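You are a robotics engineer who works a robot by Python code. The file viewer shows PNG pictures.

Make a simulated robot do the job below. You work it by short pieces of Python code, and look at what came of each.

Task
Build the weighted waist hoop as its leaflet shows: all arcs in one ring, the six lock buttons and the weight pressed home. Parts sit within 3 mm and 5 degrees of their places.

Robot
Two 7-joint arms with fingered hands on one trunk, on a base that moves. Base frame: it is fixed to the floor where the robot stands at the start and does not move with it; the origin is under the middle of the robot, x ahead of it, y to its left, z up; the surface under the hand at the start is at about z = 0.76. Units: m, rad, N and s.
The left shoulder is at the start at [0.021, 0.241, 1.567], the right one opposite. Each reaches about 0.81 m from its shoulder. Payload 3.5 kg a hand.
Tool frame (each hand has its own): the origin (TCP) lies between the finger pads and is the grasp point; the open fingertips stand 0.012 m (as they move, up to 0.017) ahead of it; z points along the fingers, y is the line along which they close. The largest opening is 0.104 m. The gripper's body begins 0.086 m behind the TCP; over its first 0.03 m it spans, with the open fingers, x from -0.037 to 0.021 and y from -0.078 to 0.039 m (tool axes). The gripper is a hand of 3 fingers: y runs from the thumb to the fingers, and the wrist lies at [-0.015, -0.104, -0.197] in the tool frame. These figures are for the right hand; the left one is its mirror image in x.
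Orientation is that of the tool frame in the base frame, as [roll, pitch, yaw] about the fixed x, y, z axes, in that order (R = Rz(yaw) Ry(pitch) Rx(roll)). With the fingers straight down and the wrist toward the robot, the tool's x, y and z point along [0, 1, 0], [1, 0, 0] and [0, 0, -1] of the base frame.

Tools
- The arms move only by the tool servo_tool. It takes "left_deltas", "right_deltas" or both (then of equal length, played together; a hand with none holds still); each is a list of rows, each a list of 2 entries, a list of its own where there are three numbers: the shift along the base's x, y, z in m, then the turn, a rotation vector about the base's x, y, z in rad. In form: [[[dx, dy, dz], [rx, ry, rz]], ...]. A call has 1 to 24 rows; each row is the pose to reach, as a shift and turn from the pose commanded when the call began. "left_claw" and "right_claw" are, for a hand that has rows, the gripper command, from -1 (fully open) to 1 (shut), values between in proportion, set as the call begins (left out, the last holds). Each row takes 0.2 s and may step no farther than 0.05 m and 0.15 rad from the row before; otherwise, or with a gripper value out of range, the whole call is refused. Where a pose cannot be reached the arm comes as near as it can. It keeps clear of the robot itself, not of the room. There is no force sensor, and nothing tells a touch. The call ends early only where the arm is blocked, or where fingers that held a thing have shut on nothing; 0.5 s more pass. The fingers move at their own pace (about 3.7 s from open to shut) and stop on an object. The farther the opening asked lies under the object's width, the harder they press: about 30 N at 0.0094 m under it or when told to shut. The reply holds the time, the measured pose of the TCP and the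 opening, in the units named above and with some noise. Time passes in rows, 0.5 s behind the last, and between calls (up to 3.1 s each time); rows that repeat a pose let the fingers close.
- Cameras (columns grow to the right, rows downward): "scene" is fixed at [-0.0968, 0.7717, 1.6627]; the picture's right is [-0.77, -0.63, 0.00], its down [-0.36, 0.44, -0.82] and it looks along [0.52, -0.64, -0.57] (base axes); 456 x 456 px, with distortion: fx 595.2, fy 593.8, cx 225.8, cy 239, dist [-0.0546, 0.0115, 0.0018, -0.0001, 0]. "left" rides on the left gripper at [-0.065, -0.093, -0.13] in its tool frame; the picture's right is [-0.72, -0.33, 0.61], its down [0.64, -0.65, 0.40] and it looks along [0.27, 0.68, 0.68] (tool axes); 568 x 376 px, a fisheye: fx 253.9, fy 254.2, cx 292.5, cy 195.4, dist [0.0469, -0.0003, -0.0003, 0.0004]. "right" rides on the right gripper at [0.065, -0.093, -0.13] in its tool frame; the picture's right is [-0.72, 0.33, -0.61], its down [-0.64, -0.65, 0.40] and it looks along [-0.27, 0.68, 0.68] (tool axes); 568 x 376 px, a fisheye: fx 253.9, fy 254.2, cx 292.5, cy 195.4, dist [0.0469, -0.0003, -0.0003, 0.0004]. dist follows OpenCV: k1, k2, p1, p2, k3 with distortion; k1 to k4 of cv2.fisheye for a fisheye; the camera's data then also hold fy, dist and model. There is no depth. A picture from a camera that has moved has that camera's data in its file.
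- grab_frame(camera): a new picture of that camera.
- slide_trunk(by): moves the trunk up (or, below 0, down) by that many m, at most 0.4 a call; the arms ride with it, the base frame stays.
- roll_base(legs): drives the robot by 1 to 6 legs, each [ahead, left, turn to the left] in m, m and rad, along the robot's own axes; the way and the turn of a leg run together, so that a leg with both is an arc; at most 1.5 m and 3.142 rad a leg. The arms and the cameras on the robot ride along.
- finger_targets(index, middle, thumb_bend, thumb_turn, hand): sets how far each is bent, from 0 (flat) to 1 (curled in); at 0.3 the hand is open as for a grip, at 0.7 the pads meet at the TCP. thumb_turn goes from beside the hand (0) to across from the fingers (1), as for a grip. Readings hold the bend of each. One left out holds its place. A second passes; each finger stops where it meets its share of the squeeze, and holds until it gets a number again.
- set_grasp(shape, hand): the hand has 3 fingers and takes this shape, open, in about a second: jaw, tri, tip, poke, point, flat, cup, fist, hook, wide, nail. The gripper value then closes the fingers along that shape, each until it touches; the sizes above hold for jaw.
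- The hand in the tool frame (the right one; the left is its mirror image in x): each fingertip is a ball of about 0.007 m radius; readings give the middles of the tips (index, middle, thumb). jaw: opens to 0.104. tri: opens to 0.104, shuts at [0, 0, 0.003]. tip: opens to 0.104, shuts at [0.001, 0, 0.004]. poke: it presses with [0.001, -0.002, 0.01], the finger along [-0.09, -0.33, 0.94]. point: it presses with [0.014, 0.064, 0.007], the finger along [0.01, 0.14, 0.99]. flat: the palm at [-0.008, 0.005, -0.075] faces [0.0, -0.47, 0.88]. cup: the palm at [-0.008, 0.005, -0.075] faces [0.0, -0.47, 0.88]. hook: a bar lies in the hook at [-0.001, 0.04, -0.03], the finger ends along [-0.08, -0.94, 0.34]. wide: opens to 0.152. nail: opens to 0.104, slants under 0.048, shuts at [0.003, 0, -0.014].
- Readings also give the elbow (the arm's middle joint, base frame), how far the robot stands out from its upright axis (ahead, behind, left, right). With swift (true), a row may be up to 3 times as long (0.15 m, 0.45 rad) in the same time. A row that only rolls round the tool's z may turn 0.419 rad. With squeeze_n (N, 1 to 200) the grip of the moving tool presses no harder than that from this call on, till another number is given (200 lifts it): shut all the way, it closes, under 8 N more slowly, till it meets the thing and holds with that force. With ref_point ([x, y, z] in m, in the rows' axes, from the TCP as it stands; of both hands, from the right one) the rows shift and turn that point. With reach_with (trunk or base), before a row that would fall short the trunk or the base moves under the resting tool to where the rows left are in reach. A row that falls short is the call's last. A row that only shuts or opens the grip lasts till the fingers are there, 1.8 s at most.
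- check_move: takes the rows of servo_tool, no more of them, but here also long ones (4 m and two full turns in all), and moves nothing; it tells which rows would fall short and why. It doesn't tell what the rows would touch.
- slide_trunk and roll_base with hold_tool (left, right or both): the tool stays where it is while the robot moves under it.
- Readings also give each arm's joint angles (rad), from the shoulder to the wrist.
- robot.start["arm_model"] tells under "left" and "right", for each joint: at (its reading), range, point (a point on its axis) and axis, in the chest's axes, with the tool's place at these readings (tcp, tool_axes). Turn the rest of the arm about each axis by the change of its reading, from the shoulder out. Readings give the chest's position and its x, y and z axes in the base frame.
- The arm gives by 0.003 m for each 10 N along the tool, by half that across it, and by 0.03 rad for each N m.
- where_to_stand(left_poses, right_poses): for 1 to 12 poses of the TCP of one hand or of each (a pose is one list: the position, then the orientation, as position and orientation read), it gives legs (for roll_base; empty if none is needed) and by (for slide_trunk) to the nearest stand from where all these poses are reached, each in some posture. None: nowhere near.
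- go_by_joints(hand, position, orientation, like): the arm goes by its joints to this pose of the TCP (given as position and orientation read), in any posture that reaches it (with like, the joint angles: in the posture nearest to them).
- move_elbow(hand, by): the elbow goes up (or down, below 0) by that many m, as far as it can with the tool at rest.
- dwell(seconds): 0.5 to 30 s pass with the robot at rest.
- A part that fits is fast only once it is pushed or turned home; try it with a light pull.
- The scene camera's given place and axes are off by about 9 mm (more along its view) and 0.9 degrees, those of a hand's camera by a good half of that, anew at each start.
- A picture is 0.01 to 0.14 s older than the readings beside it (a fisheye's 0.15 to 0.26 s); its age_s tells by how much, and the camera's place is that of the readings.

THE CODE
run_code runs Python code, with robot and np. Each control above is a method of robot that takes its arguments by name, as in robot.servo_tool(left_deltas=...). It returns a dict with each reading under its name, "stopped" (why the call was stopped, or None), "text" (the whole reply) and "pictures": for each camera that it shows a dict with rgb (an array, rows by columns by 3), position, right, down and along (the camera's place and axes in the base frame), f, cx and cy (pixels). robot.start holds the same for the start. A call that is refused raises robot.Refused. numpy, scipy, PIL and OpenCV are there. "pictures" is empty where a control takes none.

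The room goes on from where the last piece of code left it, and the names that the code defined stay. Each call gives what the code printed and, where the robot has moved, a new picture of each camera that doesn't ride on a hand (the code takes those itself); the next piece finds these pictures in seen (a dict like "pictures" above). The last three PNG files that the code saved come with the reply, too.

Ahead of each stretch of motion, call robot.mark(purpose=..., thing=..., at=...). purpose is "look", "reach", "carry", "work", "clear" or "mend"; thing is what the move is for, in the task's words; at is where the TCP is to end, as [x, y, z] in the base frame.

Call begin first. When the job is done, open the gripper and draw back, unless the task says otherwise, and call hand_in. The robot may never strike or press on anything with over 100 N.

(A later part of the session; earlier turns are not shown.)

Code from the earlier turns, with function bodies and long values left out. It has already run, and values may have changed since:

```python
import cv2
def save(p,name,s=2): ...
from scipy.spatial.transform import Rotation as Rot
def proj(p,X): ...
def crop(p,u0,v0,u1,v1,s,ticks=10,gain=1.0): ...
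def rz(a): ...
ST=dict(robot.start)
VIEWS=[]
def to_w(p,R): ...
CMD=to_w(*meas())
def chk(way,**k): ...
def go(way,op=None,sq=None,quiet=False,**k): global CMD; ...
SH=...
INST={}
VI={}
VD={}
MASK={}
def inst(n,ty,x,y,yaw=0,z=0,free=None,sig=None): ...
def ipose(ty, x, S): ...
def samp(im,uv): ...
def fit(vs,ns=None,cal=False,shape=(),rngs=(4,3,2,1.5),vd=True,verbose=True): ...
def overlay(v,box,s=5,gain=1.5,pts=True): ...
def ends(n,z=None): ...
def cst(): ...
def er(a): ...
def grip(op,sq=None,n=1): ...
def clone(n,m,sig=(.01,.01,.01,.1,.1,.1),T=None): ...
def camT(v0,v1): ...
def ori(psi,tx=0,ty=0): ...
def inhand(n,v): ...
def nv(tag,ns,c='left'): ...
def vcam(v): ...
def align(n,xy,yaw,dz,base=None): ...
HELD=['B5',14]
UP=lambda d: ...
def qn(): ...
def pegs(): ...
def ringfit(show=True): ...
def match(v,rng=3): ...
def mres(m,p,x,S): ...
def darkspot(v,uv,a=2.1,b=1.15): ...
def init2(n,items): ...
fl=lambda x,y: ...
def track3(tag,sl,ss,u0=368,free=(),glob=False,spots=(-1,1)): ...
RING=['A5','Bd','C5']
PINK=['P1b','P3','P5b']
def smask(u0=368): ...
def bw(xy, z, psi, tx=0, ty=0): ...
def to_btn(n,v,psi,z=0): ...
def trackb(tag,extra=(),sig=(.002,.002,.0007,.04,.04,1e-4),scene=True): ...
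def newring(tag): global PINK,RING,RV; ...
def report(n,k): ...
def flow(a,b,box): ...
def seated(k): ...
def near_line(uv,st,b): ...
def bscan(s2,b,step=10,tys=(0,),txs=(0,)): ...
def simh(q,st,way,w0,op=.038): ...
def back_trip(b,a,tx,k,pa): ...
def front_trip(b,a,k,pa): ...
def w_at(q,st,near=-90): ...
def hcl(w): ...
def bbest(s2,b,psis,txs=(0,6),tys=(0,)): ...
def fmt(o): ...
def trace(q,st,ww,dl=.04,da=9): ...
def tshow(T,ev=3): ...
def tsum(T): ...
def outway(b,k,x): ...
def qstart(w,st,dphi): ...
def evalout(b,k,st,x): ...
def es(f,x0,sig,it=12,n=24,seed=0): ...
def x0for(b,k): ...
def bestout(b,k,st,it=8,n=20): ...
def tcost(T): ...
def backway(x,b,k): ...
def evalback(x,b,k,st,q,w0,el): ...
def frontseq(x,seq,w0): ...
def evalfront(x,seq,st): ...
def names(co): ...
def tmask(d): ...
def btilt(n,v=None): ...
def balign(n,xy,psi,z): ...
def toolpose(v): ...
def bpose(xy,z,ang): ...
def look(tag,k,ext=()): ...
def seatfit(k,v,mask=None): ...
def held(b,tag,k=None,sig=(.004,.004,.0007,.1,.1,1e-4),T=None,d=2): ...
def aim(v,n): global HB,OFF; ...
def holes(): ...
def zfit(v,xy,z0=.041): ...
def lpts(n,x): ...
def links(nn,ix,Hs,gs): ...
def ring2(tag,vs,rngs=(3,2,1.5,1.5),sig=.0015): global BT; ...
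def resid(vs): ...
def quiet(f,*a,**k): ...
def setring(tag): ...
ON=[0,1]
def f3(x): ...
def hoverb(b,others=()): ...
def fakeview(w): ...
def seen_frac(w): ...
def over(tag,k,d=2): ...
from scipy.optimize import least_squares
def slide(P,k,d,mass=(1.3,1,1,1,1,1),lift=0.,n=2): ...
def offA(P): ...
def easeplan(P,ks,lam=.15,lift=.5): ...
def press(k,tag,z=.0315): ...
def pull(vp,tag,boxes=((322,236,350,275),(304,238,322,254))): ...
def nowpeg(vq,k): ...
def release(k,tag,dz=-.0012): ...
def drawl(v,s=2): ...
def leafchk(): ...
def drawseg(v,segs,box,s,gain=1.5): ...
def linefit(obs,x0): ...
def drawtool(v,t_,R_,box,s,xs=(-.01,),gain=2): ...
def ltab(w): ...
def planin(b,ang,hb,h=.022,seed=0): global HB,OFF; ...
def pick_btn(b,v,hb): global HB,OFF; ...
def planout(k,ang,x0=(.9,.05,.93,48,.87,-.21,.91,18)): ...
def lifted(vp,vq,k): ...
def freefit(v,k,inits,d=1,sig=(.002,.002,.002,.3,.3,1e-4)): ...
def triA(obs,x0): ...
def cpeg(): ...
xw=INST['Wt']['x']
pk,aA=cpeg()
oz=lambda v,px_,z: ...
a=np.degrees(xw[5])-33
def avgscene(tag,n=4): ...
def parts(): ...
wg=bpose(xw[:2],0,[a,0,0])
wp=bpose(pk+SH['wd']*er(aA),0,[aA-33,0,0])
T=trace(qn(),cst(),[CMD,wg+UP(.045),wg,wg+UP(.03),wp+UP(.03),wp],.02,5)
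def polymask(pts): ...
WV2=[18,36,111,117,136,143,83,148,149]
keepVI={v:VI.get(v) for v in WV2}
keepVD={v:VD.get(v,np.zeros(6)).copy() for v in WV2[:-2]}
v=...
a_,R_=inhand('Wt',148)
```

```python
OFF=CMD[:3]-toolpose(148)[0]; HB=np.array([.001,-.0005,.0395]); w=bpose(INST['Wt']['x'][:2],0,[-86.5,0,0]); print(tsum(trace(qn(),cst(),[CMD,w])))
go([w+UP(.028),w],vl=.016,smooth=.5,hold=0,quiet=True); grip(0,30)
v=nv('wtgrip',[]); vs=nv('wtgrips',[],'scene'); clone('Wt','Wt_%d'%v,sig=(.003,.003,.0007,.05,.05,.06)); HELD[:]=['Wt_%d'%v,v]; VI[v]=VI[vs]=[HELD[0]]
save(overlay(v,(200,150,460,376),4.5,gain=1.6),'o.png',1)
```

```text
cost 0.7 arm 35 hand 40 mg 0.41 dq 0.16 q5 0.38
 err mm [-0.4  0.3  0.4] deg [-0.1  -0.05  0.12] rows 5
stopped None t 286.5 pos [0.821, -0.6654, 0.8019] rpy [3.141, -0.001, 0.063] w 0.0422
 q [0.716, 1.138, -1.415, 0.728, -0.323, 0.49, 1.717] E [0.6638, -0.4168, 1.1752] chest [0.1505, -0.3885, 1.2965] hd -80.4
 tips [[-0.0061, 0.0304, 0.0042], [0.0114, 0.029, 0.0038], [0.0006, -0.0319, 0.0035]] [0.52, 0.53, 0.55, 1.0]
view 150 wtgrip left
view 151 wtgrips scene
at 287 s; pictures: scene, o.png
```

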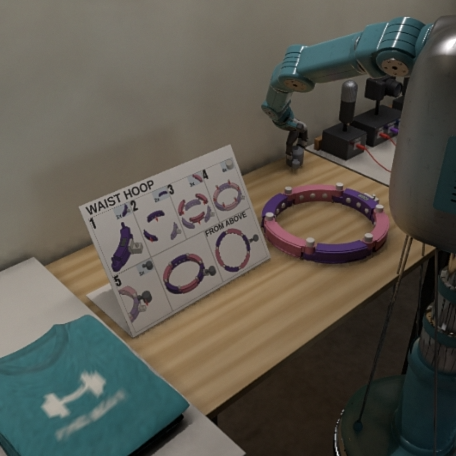

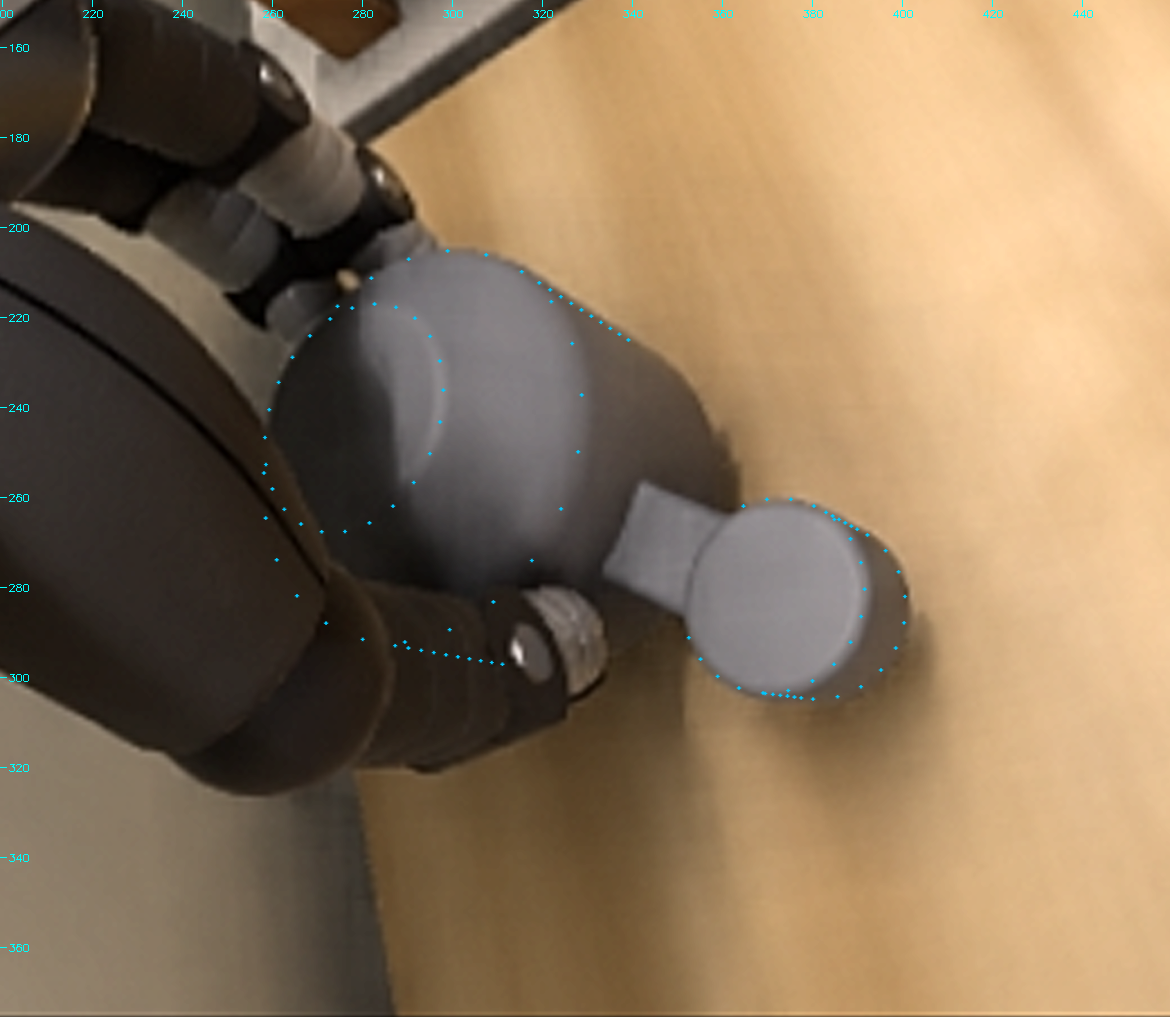

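```python
WM=polymask([(0,0),(300,150),(298,200),(275,212),(256,235),(275,272),(322,276),(337,290),(340,376),(0,376)]); MASK[150]=WM
fit([150],ns=[HELD[0]],rngs=(3,2,1.5)); a_,R_=inhand(HELD[0],150); print((a_*1e3).round(1),(a_+R_@[-SH['wd'],0,0])*1e3)
pk,aA=cpeg(); wv=align(HELD[0],pk+SH['wd']*er(aA),aA,.026); way=[CMD+UP(.03),wv+np.r_[.04,-.003,.008,4,0,0],wv]
T=trace(qn(),cst(),[CMD]+way+[wv+UP(-.03)],.02,5); print(wv,tsum(T),T['Q'][-1].round(2)); chk(way+[wv+UP(-.03)]); assert T['ch'].min()>.03
robot.mark(purpose='carry',thing='weight',at=[float(x) for x in (wv+UP(-.026))[:3]])
go(way,smooth=.7,vl=.03,va=.1,hold=2)
def wtrack(tag,scene=True,sig=(.002,.002,.001,.04,.04,.05),ring=True):
    v=nv(tag,[]); MASK[v]=WM; vs=[v]+([avgscene(tag+'s',2)] if scene else []); n='Wt_%d'%v; clone(HELD[0],n,sig=sig,T=camT(HELD[1],v)); HELD[:]=[n,v]
    global BT
    newring(tag); BT=[]
    for k in ON: nm='D%d.%s'%(k,tag); inst(nm,'btn',*pegs()[k],z=.04,sig=[.003,.003,.0003,1e-4,1e-4,1e-4]); BT.append(nm)
    for u in vs: VI[u]=RING+PINK+BT+[n]
    fit(vs,ns=RING+PINK+BT+[n],rngs=(5,4,3,2,1.5),verbose=False); wrep(n,v); ringfit(); save(overlay(v,(240,180,568,376),4,gain=1.5),'o.png',1)
    if scene: save(overlay(vs[1],(320,150,400,230),9,gain=1.8),'o2.png',1)
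    return v
def wrep(n,v):
    x=INST[n]['x']; R,t=ipose('wt',x,SH); s=R@[-SH['wd'],0,SH['wz0']]+t; pk,aA=cpeg(); a_,R_=inhand(n,v)
    print(' socket-peg',((s[:2]-pk)*1e3).round(1),'socket z %.1f body z %.1f'%((s[2]-SH['ZT'])*1e3,x[2]*1e3),'yaw err %.1f'%(np.degrees(x[5])-aA),'lean (out,side)',np.degrees(rz(-x[5])@R[:,2])[:2].round(1),'inhand',(a_*1e3).round(1),((a_+R_@[-SH['wd'],0,SH['wz0']])*1e3).round(1),'act-cmd',((toolpose(v)[0]-CMD[:3])*1e3).round(1),'VD',(VD[v]*1e3).round(1))
v=wtrack('ag'); print(ST['left_fingertips'])
```

```text
n 66 mad px 0.180
  Wt_150 [ 0.8216 -0.666   0.0004] [ -0.43  -0.27 -51.63] sd [0.51 0.68 0.42] [0.63 0.38 0.16]
[ 0.4  0.7 39.8] [-29.1702 -41.903   40.1491]
[   0.4996   -0.6581    0.8272 -138.105     0.4489   -0.2444] cost 2.7 arm 35 hand 40 mg 0.43 dq 0.10 q5 0.19 [ 1.04  1.16 -1.9   1.69 -1.27  0.19  2.19]
13 every row is in reach
left fingertips at the last pose, as now bent (base frame): [[0.473, -0.673, 0.793], [0.484, -0.686, 0.793], [0.523, -0.637, 0.794]]
stopped None t 289.9 pos [0.5008, -0.6577, 0.8261] rpy [-3.133, 0.005, -0.837] w 0.0413
 q [1.124, 1.227, -1.929, 1.798, -1.426, 0.236, 2.375] E [0.6774, -0.4252, 1.224] chest [0.1508, -0.3886, 1.2965] hd -80.4
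 err mm [ 0.4  1.7 -0.7] deg [0.13 0.08 0.09] rows 16
view 152 ag left
view 153 ags scene
 socket-peg [1.2 1. ] socket z 43.5 body z 25.1 yaw err -0.8 lean (out,side) [ 0.1 -0.1] inhand [ 0.4  0.1 39.6] [-28.9 -42.9  21.8] act-cmd [-0.2  1.  -0.9] VD [-0.  -0.3  0.6  0.2 -0.3 -0.1]
O [ 0.5544 -0.4176] a -102.81 radial [-0.2  0.3 -2.3  2.3 -1.8 -0.1] tang [-0.2 -0.3  0.1  0.1 -0.4  0.6] gaps [149.4 149.9 149.2]
   off in frame of A [0.  0.  3.  2.5 1.6 1.3]
[[-0.0066, 0.0302, 0.0043], [0.0114, 0.029, 0.0038], [0.0, -0.0307, 0.003]]
at 290 s; pictures: scene, o.png, o2.png
```

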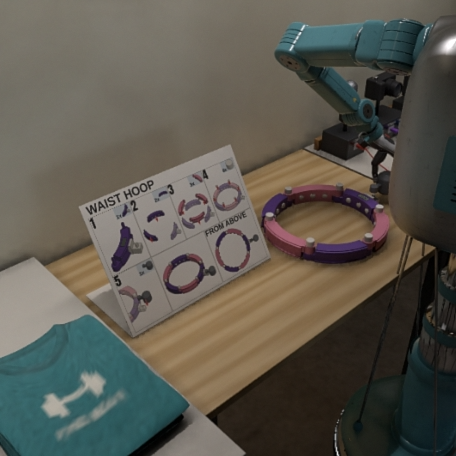

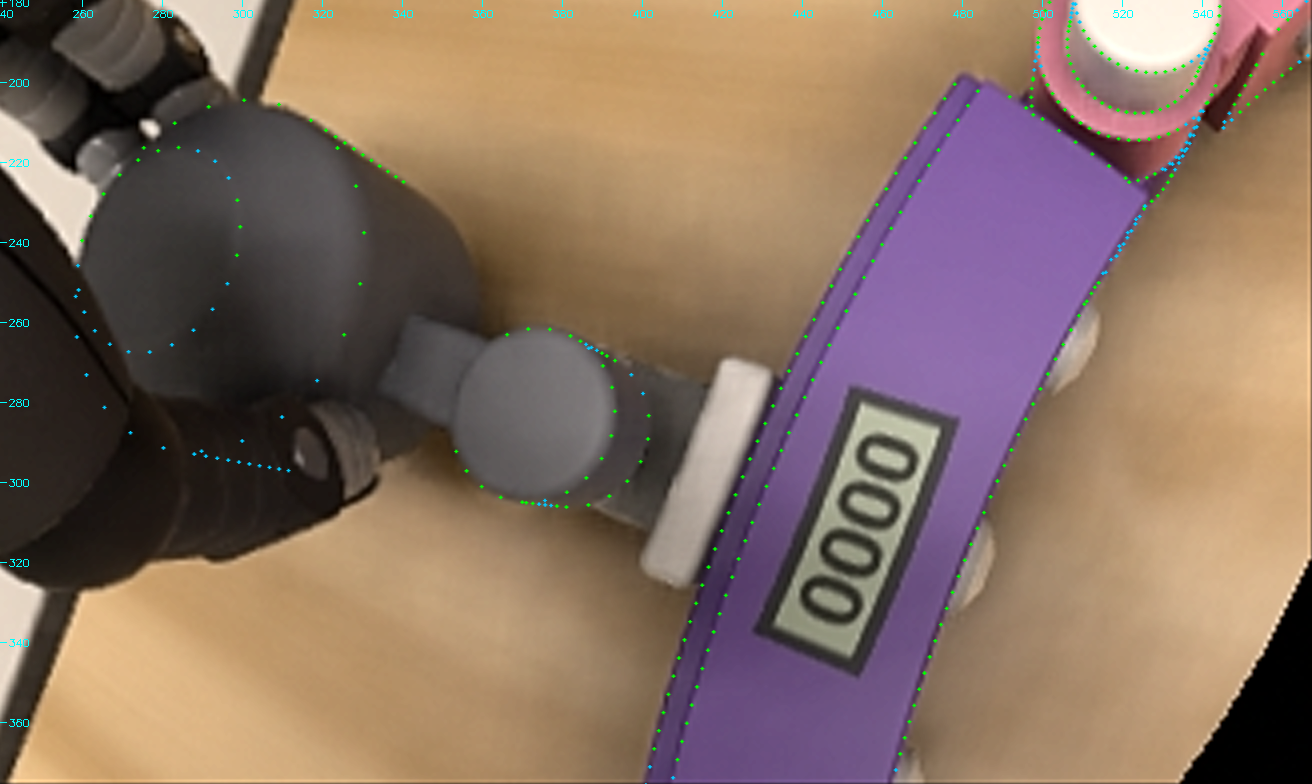

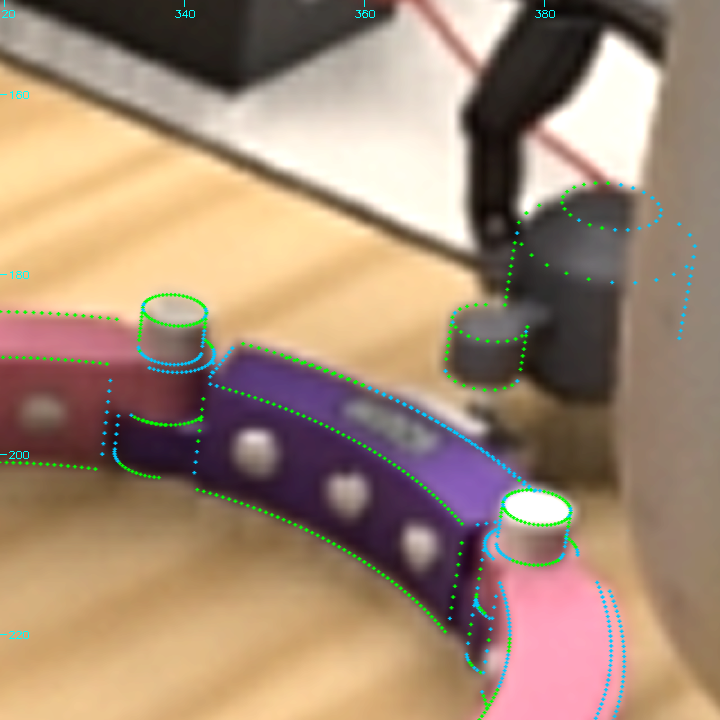

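```python
R,t=ipose('A',INST[RING[0]]['x'],SH); print(proj(vcam(152),np.array([[.1776,.0164,.0377],[.1776,-.0164,.0377]])@R.T+t).round(1))
def walign(xy,yaw,zs,lean=0.):
    n=HELD[0]; Ro,to=ipose('wt',INST[n]['x'],SH); Rn=rz(np.radians(yaw))@Rot.from_rotvec([0,np.radians(lean),0]).as_matrix(); dR=Rn@Ro.T; so=Ro@[-SH['wd'],0,SH['wz0']]+to
    w=to_w(np.r_[xy,SH['ZT']+zs]+dR@(CMD[:3]-so),dR@ori(*CMD[3:])); w[3]+=360*np.round((CMD[3]-w[3])/360); return w
pk,aA=cpeg(); w1=walign(pk,aA,.036,-1.5); w2=walign(pk,aA,.0225,-1.5); print(w1-CMD)
go([w1,w2],vl=.004,va=.03,hold=1,quiet=True); v=wtrack('ah')
```

```text
[[399.1 321.7]
 [420.3 269.1]]
[-0.0003 -0.0006 -0.006   0.775  -1.377   0.7627]
 err mm [0.  1.7 0.2] deg [ 0.2   0.17 -0.09] rows 8
view 154 ah left
view 155 ahs scene
 socket-peg [-0.4 -0.1] socket z 23.7 body z 6.4 yaw err -0.1 lean (out,side) [-1.1  0.2] inhand [ 0.2 -0.1 39.7] [-29.1 -42.9  21.6] act-cmd [-0.8  0.5  0. ] VD [-0.2 -0.5  0.9  0.1 -0.5 -0.1]
O [ 0.5544 -0.4176] a -102.83 radial [ 0.1  0.3 -2.2  2.2 -1.6 -0.3] tang [-0.1 -0.3  0.2  0.1 -0.5  0.6] gaps [149.5 149.8 149.3]
   off in frame of A [0.  0.  2.6 2.5 1.3 0.8]
at 292 s; pictures: scene, o.png, o2.png
```

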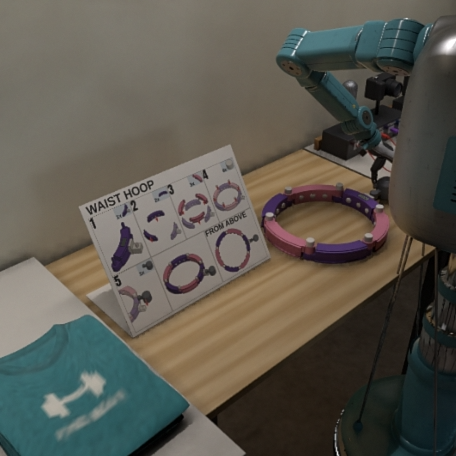

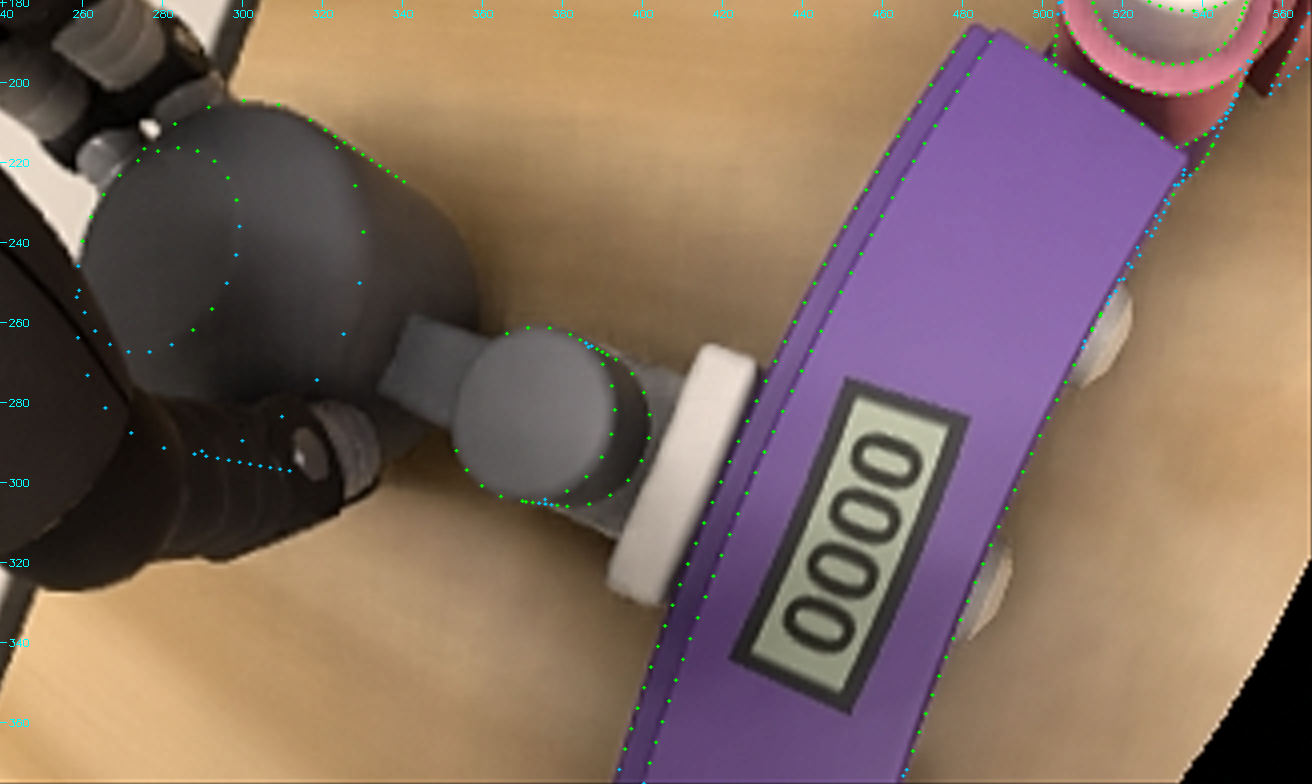

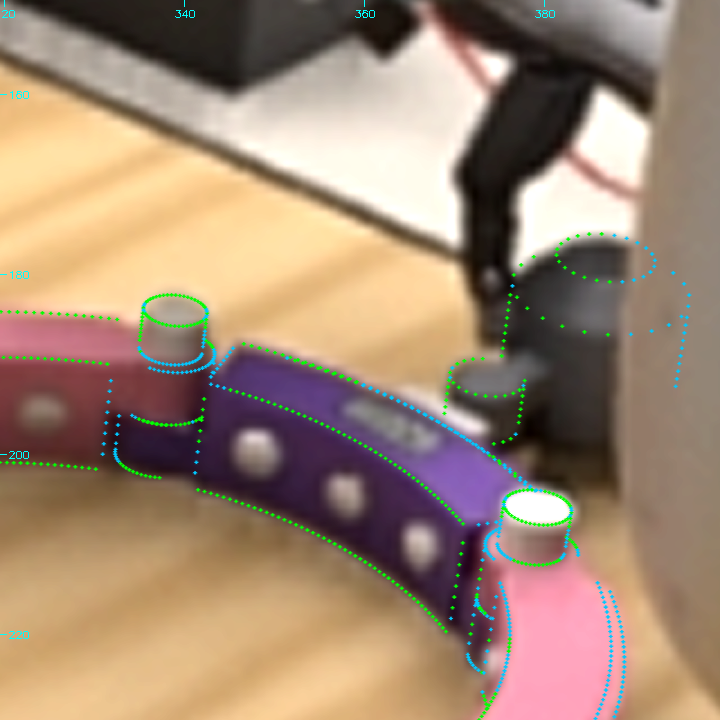

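```python
pk,aA=cpeg(); wseat=walign(pk,aA,.019,-1.2); w=walign(pk,aA,.0115,-2.2); print(w-CMD)
robot.mark(purpose='work',thing='weight',at=[float(x) for x in wseat[:3]])
go([w],vl=.003,va=.03,hold=1,quiet=True); vp=wtrack('ai'); print(ST['left_fingertips'])
```

```text
[ 0.0005  0.0006 -0.0112  0.1147 -0.8397  0.78  ]
 err mm [ 0.1 -0.3  4.8] deg [ 0.42 -0.16 -0.  ] rows 7
view 156 ai left
view 157 ais scene
 socket-peg [-0.3 -0.4] socket z 18.0 body z 0.0 yaw err -0.3 lean (out,side) [-0.3  0.3] inhand [-1.1 -0.1 39. ] [-29.9 -42.7  19.4] act-cmd [-0.3 -1.2  4.1] VD [ 0.2 -0.2  0.7  0.  -0.3  0.1]
O [ 0.5543 -0.4179] a -102.79 radial [ 0.7  0.2 -2.2  2.4 -1.4 -0.4] tang [ 0.1 -0.4  0.3  0.1 -0.6  0.5] gaps [149.7 149.9 149.8]
   off in frame of A [0.  0.  1.9 3.  1.8 0.9]
[[-0.0066, 0.0302, 0.0043], [0.0114, 0.029, 0.0038], [-0.0006, -0.0307, 0.0034]]
at 293 s; pictures: scene, o.png, o2.png
```

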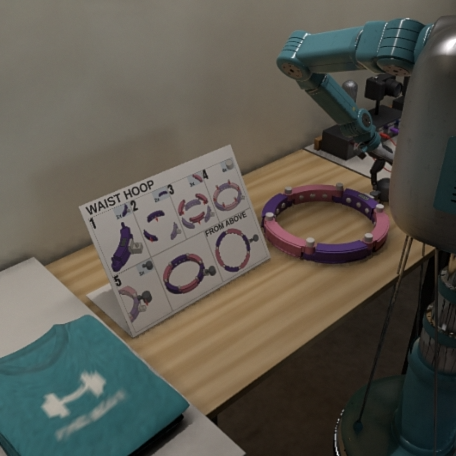

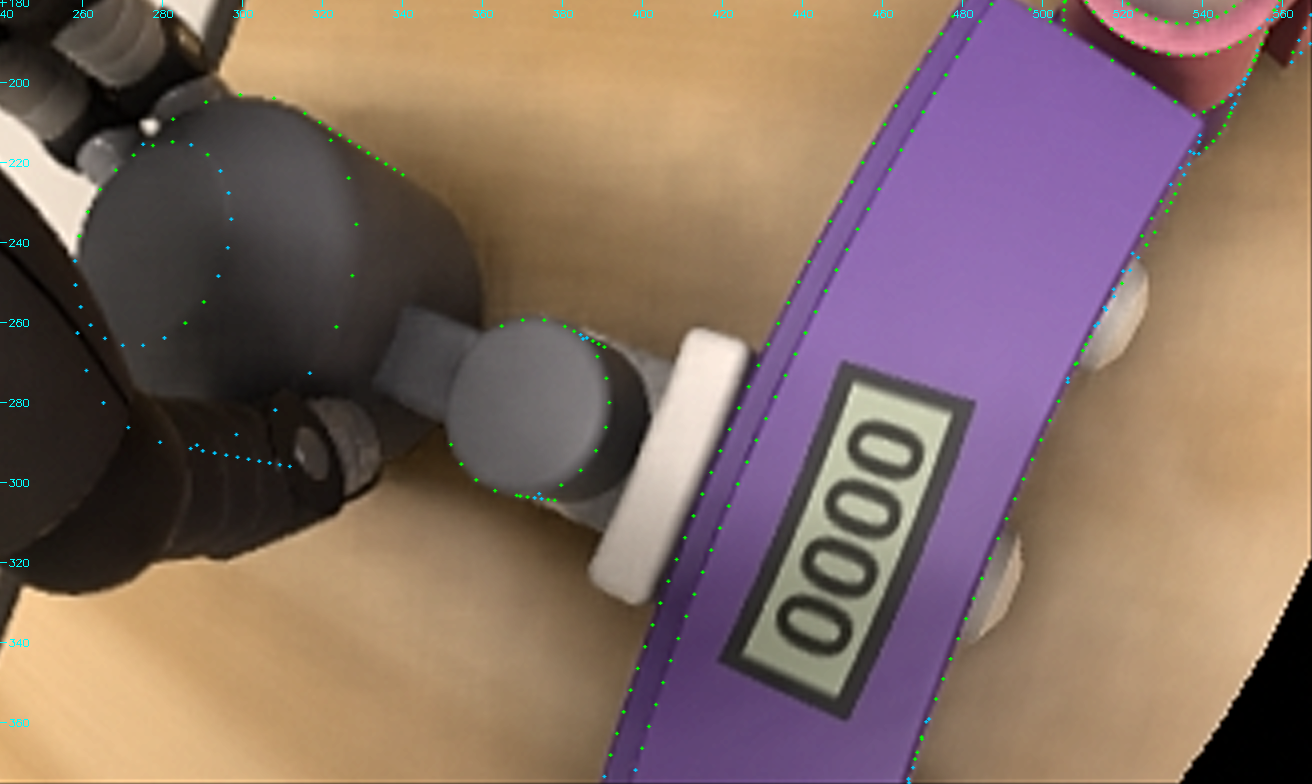

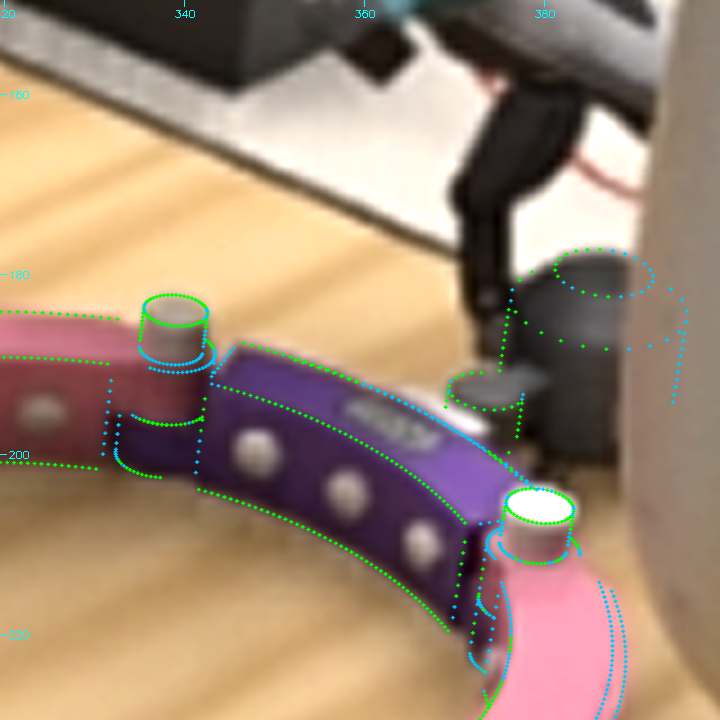

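```python
go([CMD+np.r_[.0003,-.0008,.0105,0,0,0]],vl=.004,hold=1,quiet=True)
vq=nv('wtpull',[]); vqs=avgscene('wtpulls',2)
for nm_,box in dict(socket=(348,255,392,305),plate=(392,258,430,332),display=(430,270,480,350),table=(380,185,440,235)).items(): print(nm_,flow(vp,vq,box))
print('scene A',flow(157,vqs,(345,190,375,212)),'scene weight',flow(157,vqs,(372,176,387,196)))
save(np.hstack([crop(VIEWS[k_],320,230,490,360,4,gain=1.8) for k_ in (vp,vq)]),'o.png',1); save(np.hstack([crop(VIEWS[k_],330,165,395,225,9,gain=1.8) for k_ in (157,vqs)]),'o2.png',1)
```

```text
err mm [ 0.4  0.6 -1.7] deg [ 0.22 -0.03  0.  ] rows 6
view 158 wtpull left
view 159 wtpulls scene
socket [1.4 0.8]
plate [1.  1.3]
display [1.  0.1]
table [0.5 1.5]
scene A [-0.1 -0.2] scene weight [-0. -1.]
at 295 s; pictures: scene, o.png, o2.png
```

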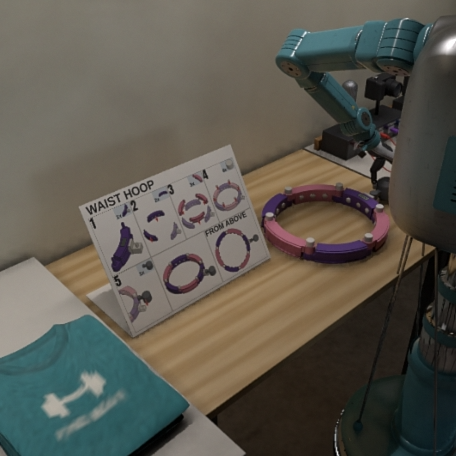

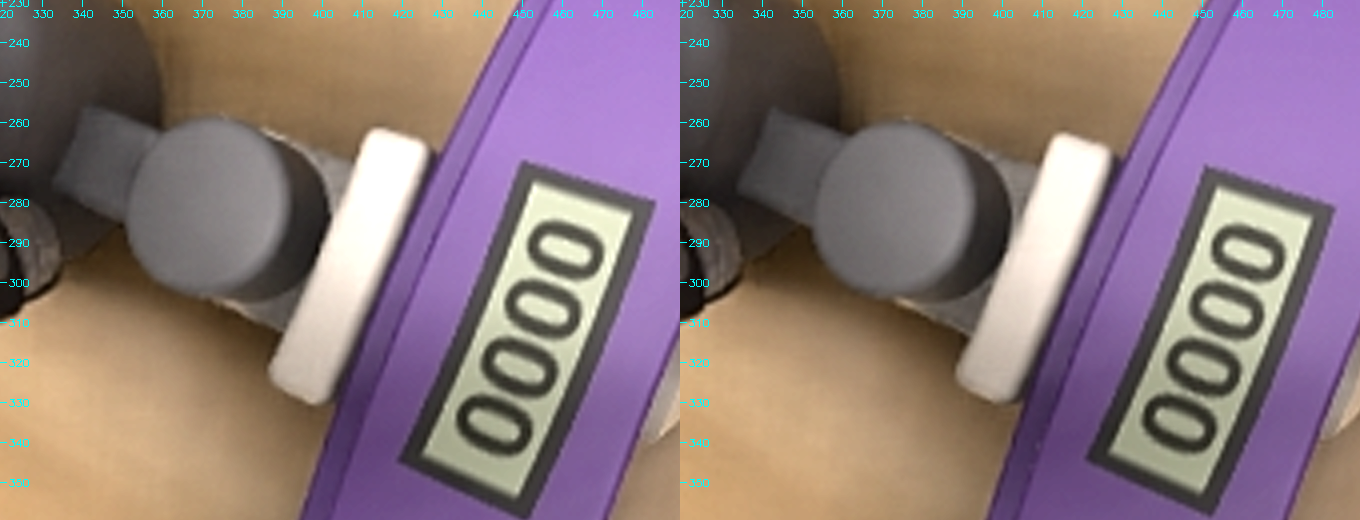

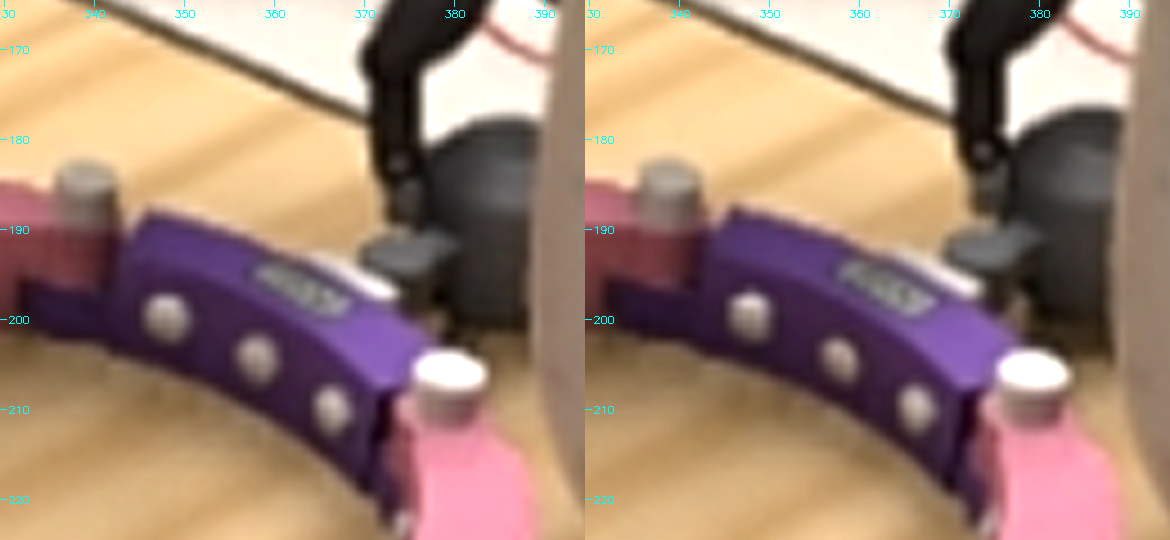

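```python
go([CMD+UP(.0035)],vl=.004,hold=1,quiet=True)
vq2=nv('wtpull2',[]); vqs2=avgscene('wtpull2s',2)
for nm_,box in dict(socket=(348,255,392,305),plateA=(405,256,432,275),plateB=(384,315,410,335),display=(430,270,480,350)).items(): print(nm_,flow(vq,vq2,box))
for nm_,box in dict(A=(350,190,372,206),plate=(363,191,374,199),socket=(369,187,380,195),body=(378,174,388,186),b0=(374,202,384,212)).items(): print('scene',nm_,flow(157,vqs2,box))
save(np.hstack([crop(VIEWS[k_],340,245,440,345,6.5,gain=1.8) for k_ in (vp,vq2)]),'o.png',1); save(np.hstack([crop(VIEWS[k_],330,165,395,225,9,gain=1.8) for k_ in (157,vqs2)]),'o2.png',1)
```

```text
err mm [-0.9  1.  -1.7] deg [ 0.15  0.18 -0.01] rows 3
view 160 wtpull2 left
view 161 wtpull2s scene
socket [0.1 0.3]
plateA [0.2 0.7]
plateB [-0.   0.3]
display [-0.1  0.7]
scene A [ 0.1 -0.9]
scene plate [ 0.2 -1.2]
scene socket [ 0.4 -1.8]
scene body [ 0.3 -2. ]
scene b0 [ 0.1 -0.5]
at 295 s; pictures: scene, o.png, o2.png
```

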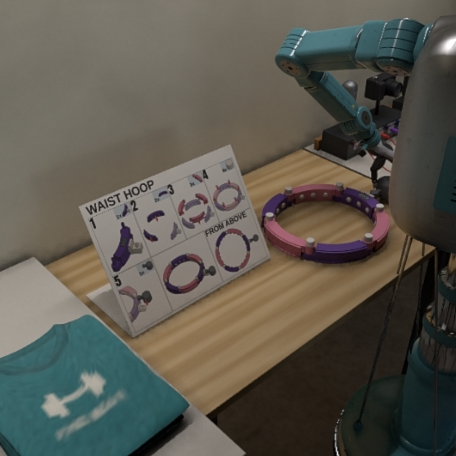

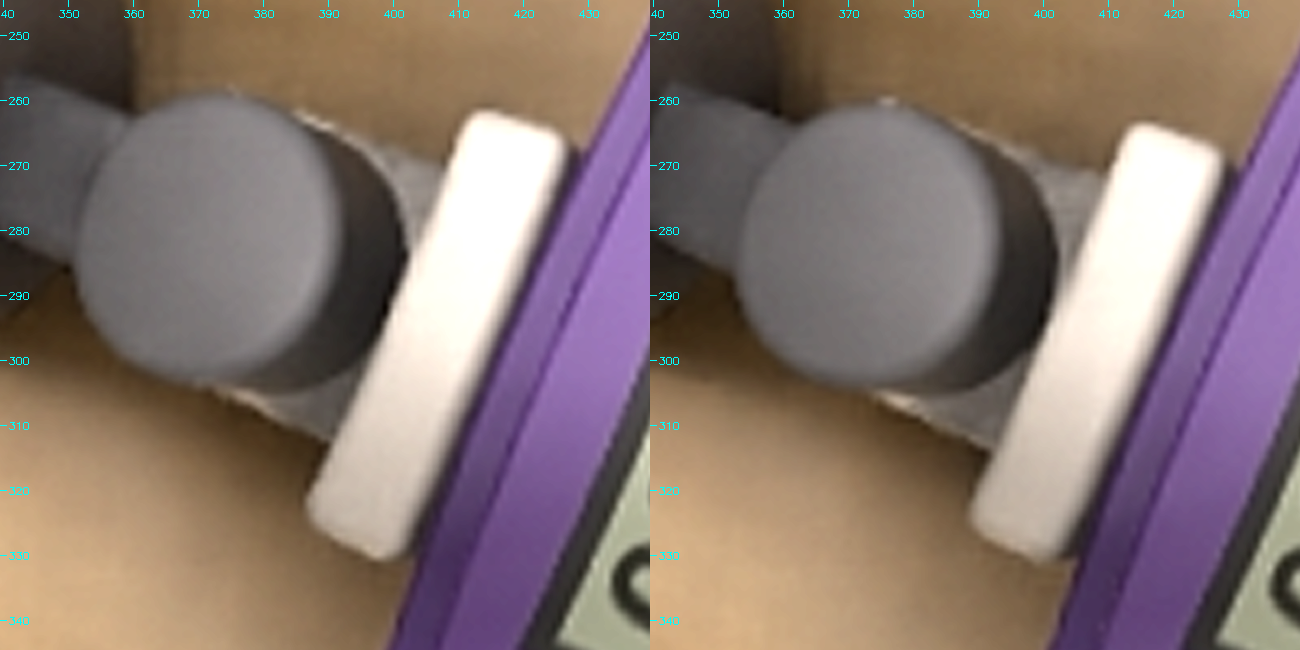

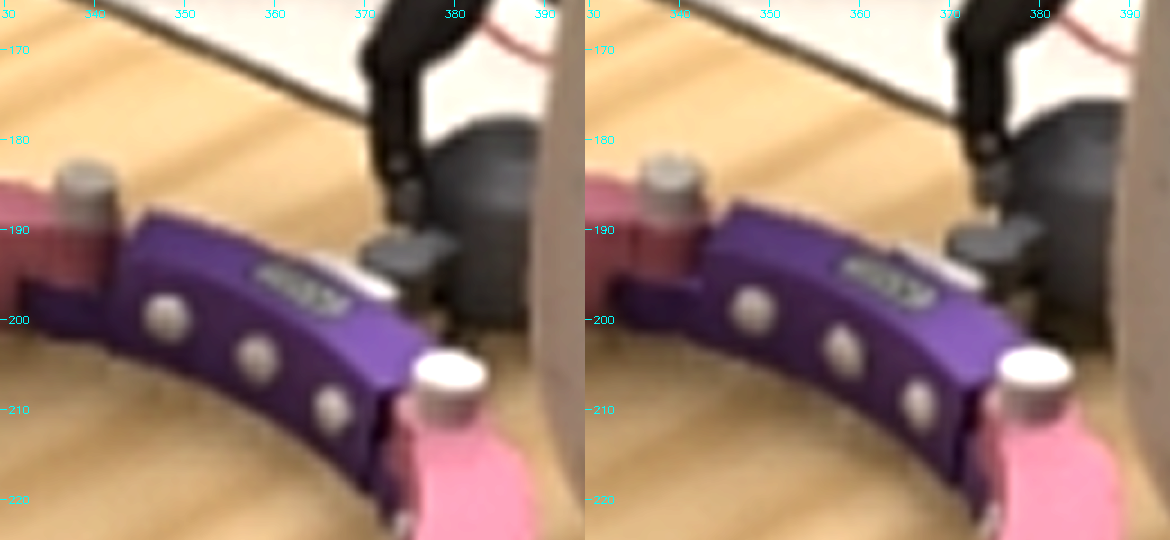

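```python
def relAW(v,vs,dz):
    ns=[]; mov=[RING[0],PINK[0],PINK[2]]
    for n in mov: clone(n,'M'+n[:2],sig=(.002,.002,.003,.05,.05,.02)); ns.append('M'+n[:2])
    clone(HELD[0],'MW',sig=(.002,.002,.002,.04,.04,.04),T=camT(HELD[1],v)); ns.append('MW'); INST['MA5']['x'][2]+=dz; INST['MA5']['x0'][2]+=dz
    for u in (v,vs): VI[u]=[n for n in RING+PINK if n not in mov]+BT[2:]+['-'+b for b in BT[:2]]+ns
    MASK[v]=WM; fit([v,vs],ns=ns,rngs=(4,3,2,1.5),verbose=False)
    Ra,ta=ipose('A',INST['MA5']['x'],SH); Rw,tw=ipose('wt',INST['MW']['x'],SH); s=Ra.T@(Rw@[-SH['wd'],0,SH['wz1']]+tw-ta)
    print(v,'socket top in A',(s*1e3).round(1),'rel rot',np.degrees(Rot.from_matrix(Ra.T@Rw).as_rotvec()).round(1),'A z %.1f'%(INST['MA5']['x'][2]*1e3),'A lean',np.degrees(rz(-INST['MA5']['x'][5])@Ra[:,2])[:2].round(1),'W z %.1f'%(INST['MW']['x'][2]*1e3),ends('MA5')[:,:2].round(4).tolist())
relAW(156,157,0); relAW(158,159,.001); relAW(160,161,.0025); print(pegs().round(4).tolist())
```

```text
156 socket top in A [195.4   0.1  35.6] rel rot [-0.2  0.  -0.2] A z 0.3 A lean [-0.3  0.2] W z 0.5 [[0.4522, -0.5281], [0.5985, -0.5614]]
158 socket top in A [194.6   0.8  38.2] rel rot [-0.4  0.3  0.5] A z 0.1 A lean [-1.5 -0.2] W z 4.6 [[0.4518, -0.528], [0.598, -0.5615]]
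160 socket top in A [194.6   0.9  38.9] rel rot [-0.6  0.3  0.4] A z 2.2 A lean [-1.9 -0.5] W z 8.1 [[0.4505, -0.5273], [0.5966, -0.5611]]
[[0.452, -0.5285], [0.5983, -0.5615], [0.6985, -0.4503], [0.6577, -0.306], [0.5108, -0.2757], [0.4083, -0.3852]]
at 295 s; pictures: none, as the robot has not moved
```

```python
def edgepts(v,X,Tn,rng=2.5):
    p=vcam(v); im=np.log(VIEWS[v]['rgb'].astype(np.float32)+10); im=(VIEWS[v]['rgb'].astype(np.float32)/255)**1.0; uv=proj(p,X); t=proj(p,X+Tn*1e-4)-uv; t/=np.linalg.norm(t,axis=1)[:,None]; N=np.c_[-t[:,1],t[:,0]]
    s=np.arange(-rng-1,rng+1.01,.125); pr=samp(im,uv[:,None]+N[:,None]*s[None,:,None]); g=np.linalg.norm(pr[:,8:]-pr[:,:-8],axis=-1); sg=s[4:-4]; w=np.maximum(g-.5*g.max(1)[:,None],0); return uv+N*((w*sg).sum(1)/w.sum(1))[:,None],N,g.max(1)
def dense(va,vb,X,c,dof=(0,1,2,3,4,5),blur=.6):
    pa,pb=vcam(va),vcam(va); G=lambda v:cv2.GaussianBlur(VIEWS[v]['rgb'].astype(np.float32).mean(2),(0,0),blur); A,B=G(va),G(vb)
    from scipy.ndimage import map_coordinates as mc
    ua=proj(pa,X); Ta=mc(A,ua.T[::-1],order=3); Bas=np.c_[np.ones(len(X)),Ta,ua-ua.mean(0),(ua-ua.mean(0))*Ta[:,None]]
    def f(x):
        d=np.zeros(6); d[list(dof)]=x; Y=(X-c)@Rot.from_rotvec(np.radians(d[3:])).as_matrix().T+c+d[:3]*1e-3; b=mc(B,proj(pb,Y).T[::-1],order=3); return b-Bas@np.linalg.lstsq(Bas,b,rcond=None)[0]
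    r=least_squares(f,np.ones(len(dof))*.2,jac=lambda x:np.array([(f(x+.03*e)-f(x-.03*e))/.06 for e in np.eye(len(x))]).T,loss='soft_l1',f_scale=3); return r.x.round(2),round(float(np.std(r.fun)),1)
quiet(relAW,156,157,0); Ra,ta=ipose('A',INST['MA5']['x'],SH); Rw,tw=ipose('wt',INST['MW']['x'],SH); c=Rw@[-SH['wd'],0,SH['wz1']]+tw
g=lambda xs,ys,z:np.array([[x,y,z] for x in xs for y in ys])
XA=np.r_[g(np.arange(.139,.161,.0006),np.arange(-.02,.02,.0006),.0395),g(np.arange(.165,.1805,.0006),np.arange(-.019,.019,.0006),.0377)]@Ra.T+ta
Xs=g(np.arange(-.0665,-.026,.0006),np.arange(-.0135,.0135,.0006),SH['wz1']); Xs=Xs[(np.hypot(Xs[:,0]+SH['wd'],Xs[:,1])<.0128)|((Xs[:,0]>-SH['wd'])&(np.abs(Xs[:,1])<.0085))]@Rw.T+tw
for vb in (154,158,160):
    print(vb,'A',dense(156,vb,XA,c) if vb!=154 else '','socket',dense(156,vb,Xs,c,dof=(0,1,2,5)))
ims=[crop(VIEWS[k_],358,183,388,205,18,gain=2.5) for k_ in (157,159,161)]
for im in ims:
    for y in (190,194,198): cv2.line(im,(0,int((y-183+.5)*18)),(540,int((y-183+.5)*18)),(0,255,0),1)
save(np.hstack(ims),'o2.png',1)
```

```text
154 A  socket (array([ 0.82,  0.29, -1.98,  0.17]), 2.4)
158 A (array([ 0.18, -0.07, -1.67, -2.65,  0.25,  0.17]), 2.6) socket (array([ 0.17,  0.14, -1.89,  0.78]), 1.9)
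160 A (array([ 0.36, -0.12, -1.9 , -3.31,  0.12, -0.03]), 2.9) socket (array([ 0.38,  0.21, -2.01,  0.31]), 2.1)
at 295 s; pictures: o2.png
```

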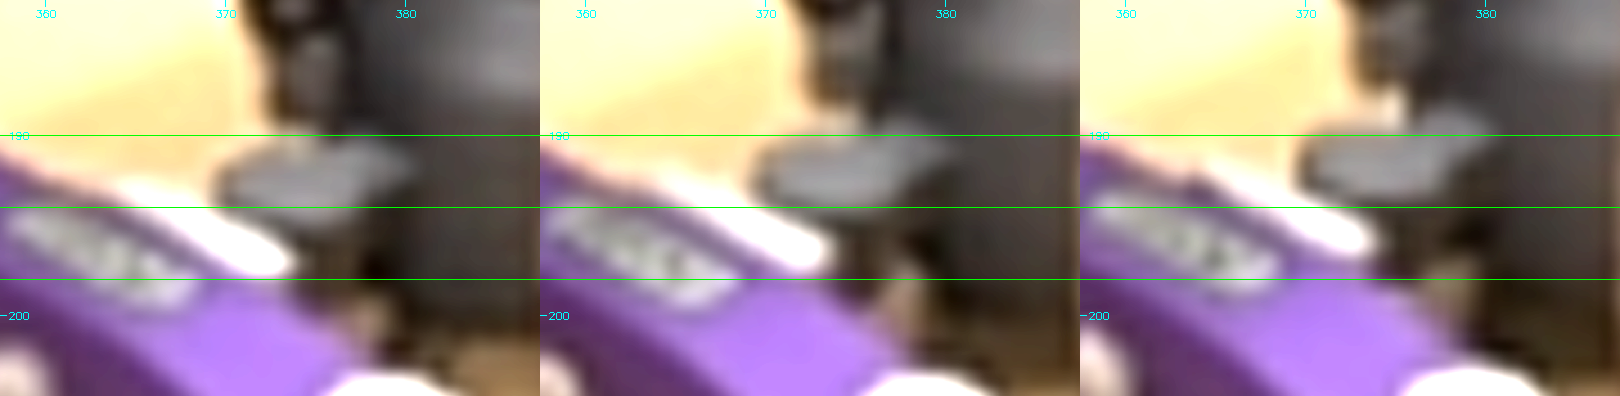

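```python
go([CMD+np.r_[.0004,0,-.009,0,1.1,-.8]],vl=.004,va=.03,hold=0,quiet=True)
robot.mark(purpose='clear',thing='weight',at=[float(x) for x in (CMD+UP(.055))[:3]])
grip(.076)
v=nv('wtrel',[]); vs=avgscene('wtrels',3); MASK[v]=MASK[148]
def full(tag,views,sig=.0015):
    global BT,WN
    newring(tag); BT=[]
    for n in RING+PINK: INST[n]['sig']=np.array([sig,sig,1e-5,1e-4,1e-4,sig*8])
    for k in range(6): nm='D%d.%s'%(k,tag); inst(nm,'btn',*pegs()[k],z=.0405,sig=[.003,.003,.003,.02,.02,1e-4]); BT.append(nm)
    pk,aA=cpeg(); WN='Wt.'+tag; inst(WN,'wt',*(pk+SH['wd']*er(aA)),yaw=aA,sig=[.003,.003,.002,.03,.03,.05])
    for u in views: VI[u]=RING+PINK+BT+[WN]
    fit(views,ns=RING+PINK+BT+[WN],rngs=(4,3,2,1.5),verbose=False); ringfit(); parts(); print(' buttons z',[round(float(INST[n]['x'][2]*1e3),1) for n in BT],(offA(pegs())*1e3).round(1).tolist())
    x=INST[WN]['x']; R,t=ipose('wt',x,SH); s=R@[-SH['wd'],0,SH['wz0']]+t; pk,aA=cpeg(); print(' socket-peg',((s[:2]-pk)*1e3).round(1),'socket z %.1f body z %.1f'%((s[2]-SH['ZT'])*1e3,x[2]*1e3),'yaw err %.1f'%(np.degrees(x[5])-aA),'lean',np.degrees(rz(-x[5])@R[:,2])[:2].round(1))
full('aj',[v,vs]); save(overlay(v,(240,160,568,376),4,gain=1.5),'o.png',1); save(overlay(vs,(255,165,400,275),8,gain=1.8),'o2.png',1)
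```

```text
err mm [ 0.2 -0.3  0.1] deg [-0.16 -0.1   0.23] rows 5
stopped None t 297.8 pos [0.5001, -0.6591, 0.8002] rpy [3.128, -0.014, -0.823] w 0.0758
 q [1.018, 1.18, -1.878, 1.717, -1.302, 0.162, 2.22] E [0.6727, -0.4306, 1.2065] chest [0.1515, -0.3884, 1.2956] hd -80.4
 tips [[-0.0067, 0.0455, 0.0031], [0.0111, 0.0447, 0.0043], [0.0009, -0.0473, 0.0035]] [0.41, 0.41, 0.41, 0.99]
view 162 wtrel left
view 163 wtrels scene
O [ 0.5546 -0.4182] a -102.62 radial [ 0.4  0.9 -2.7  2.4 -1.  -0.6] tang [ 0.3 -0.4  0.1  0.3 -0.6  0.3] gaps [149.6 150.  149.9]
   off in frame of A [0.  0.  3.5 3.1 0.1 0.1]
   Bd.aj off mm 2.3 yaw -1.4
   C5.aj off mm 0.1 yaw -0.0
   P1b.aj off mm 1.8 yaw 1.3
   P3.aj off mm 1.3 yaw 1.2
   P5b.aj off mm 0.1 yaw -0.3
 buttons z [40.0, 39.4, 39.7, 40.4, 40.0, 40.1] [[-0.0, 0.0], [0.0, -0.0], [2.9, -2.0], [-0.7, -3.1], [-0.0, 0.1], [-0.0, 0.1]]
 socket-peg [-0.1 -0.3] socket z 18.5 body z 0.0 yaw err -0.2 lean [ 0.2 -0. ]
at 298 s; pictures: scene, o.png, o2.png
```

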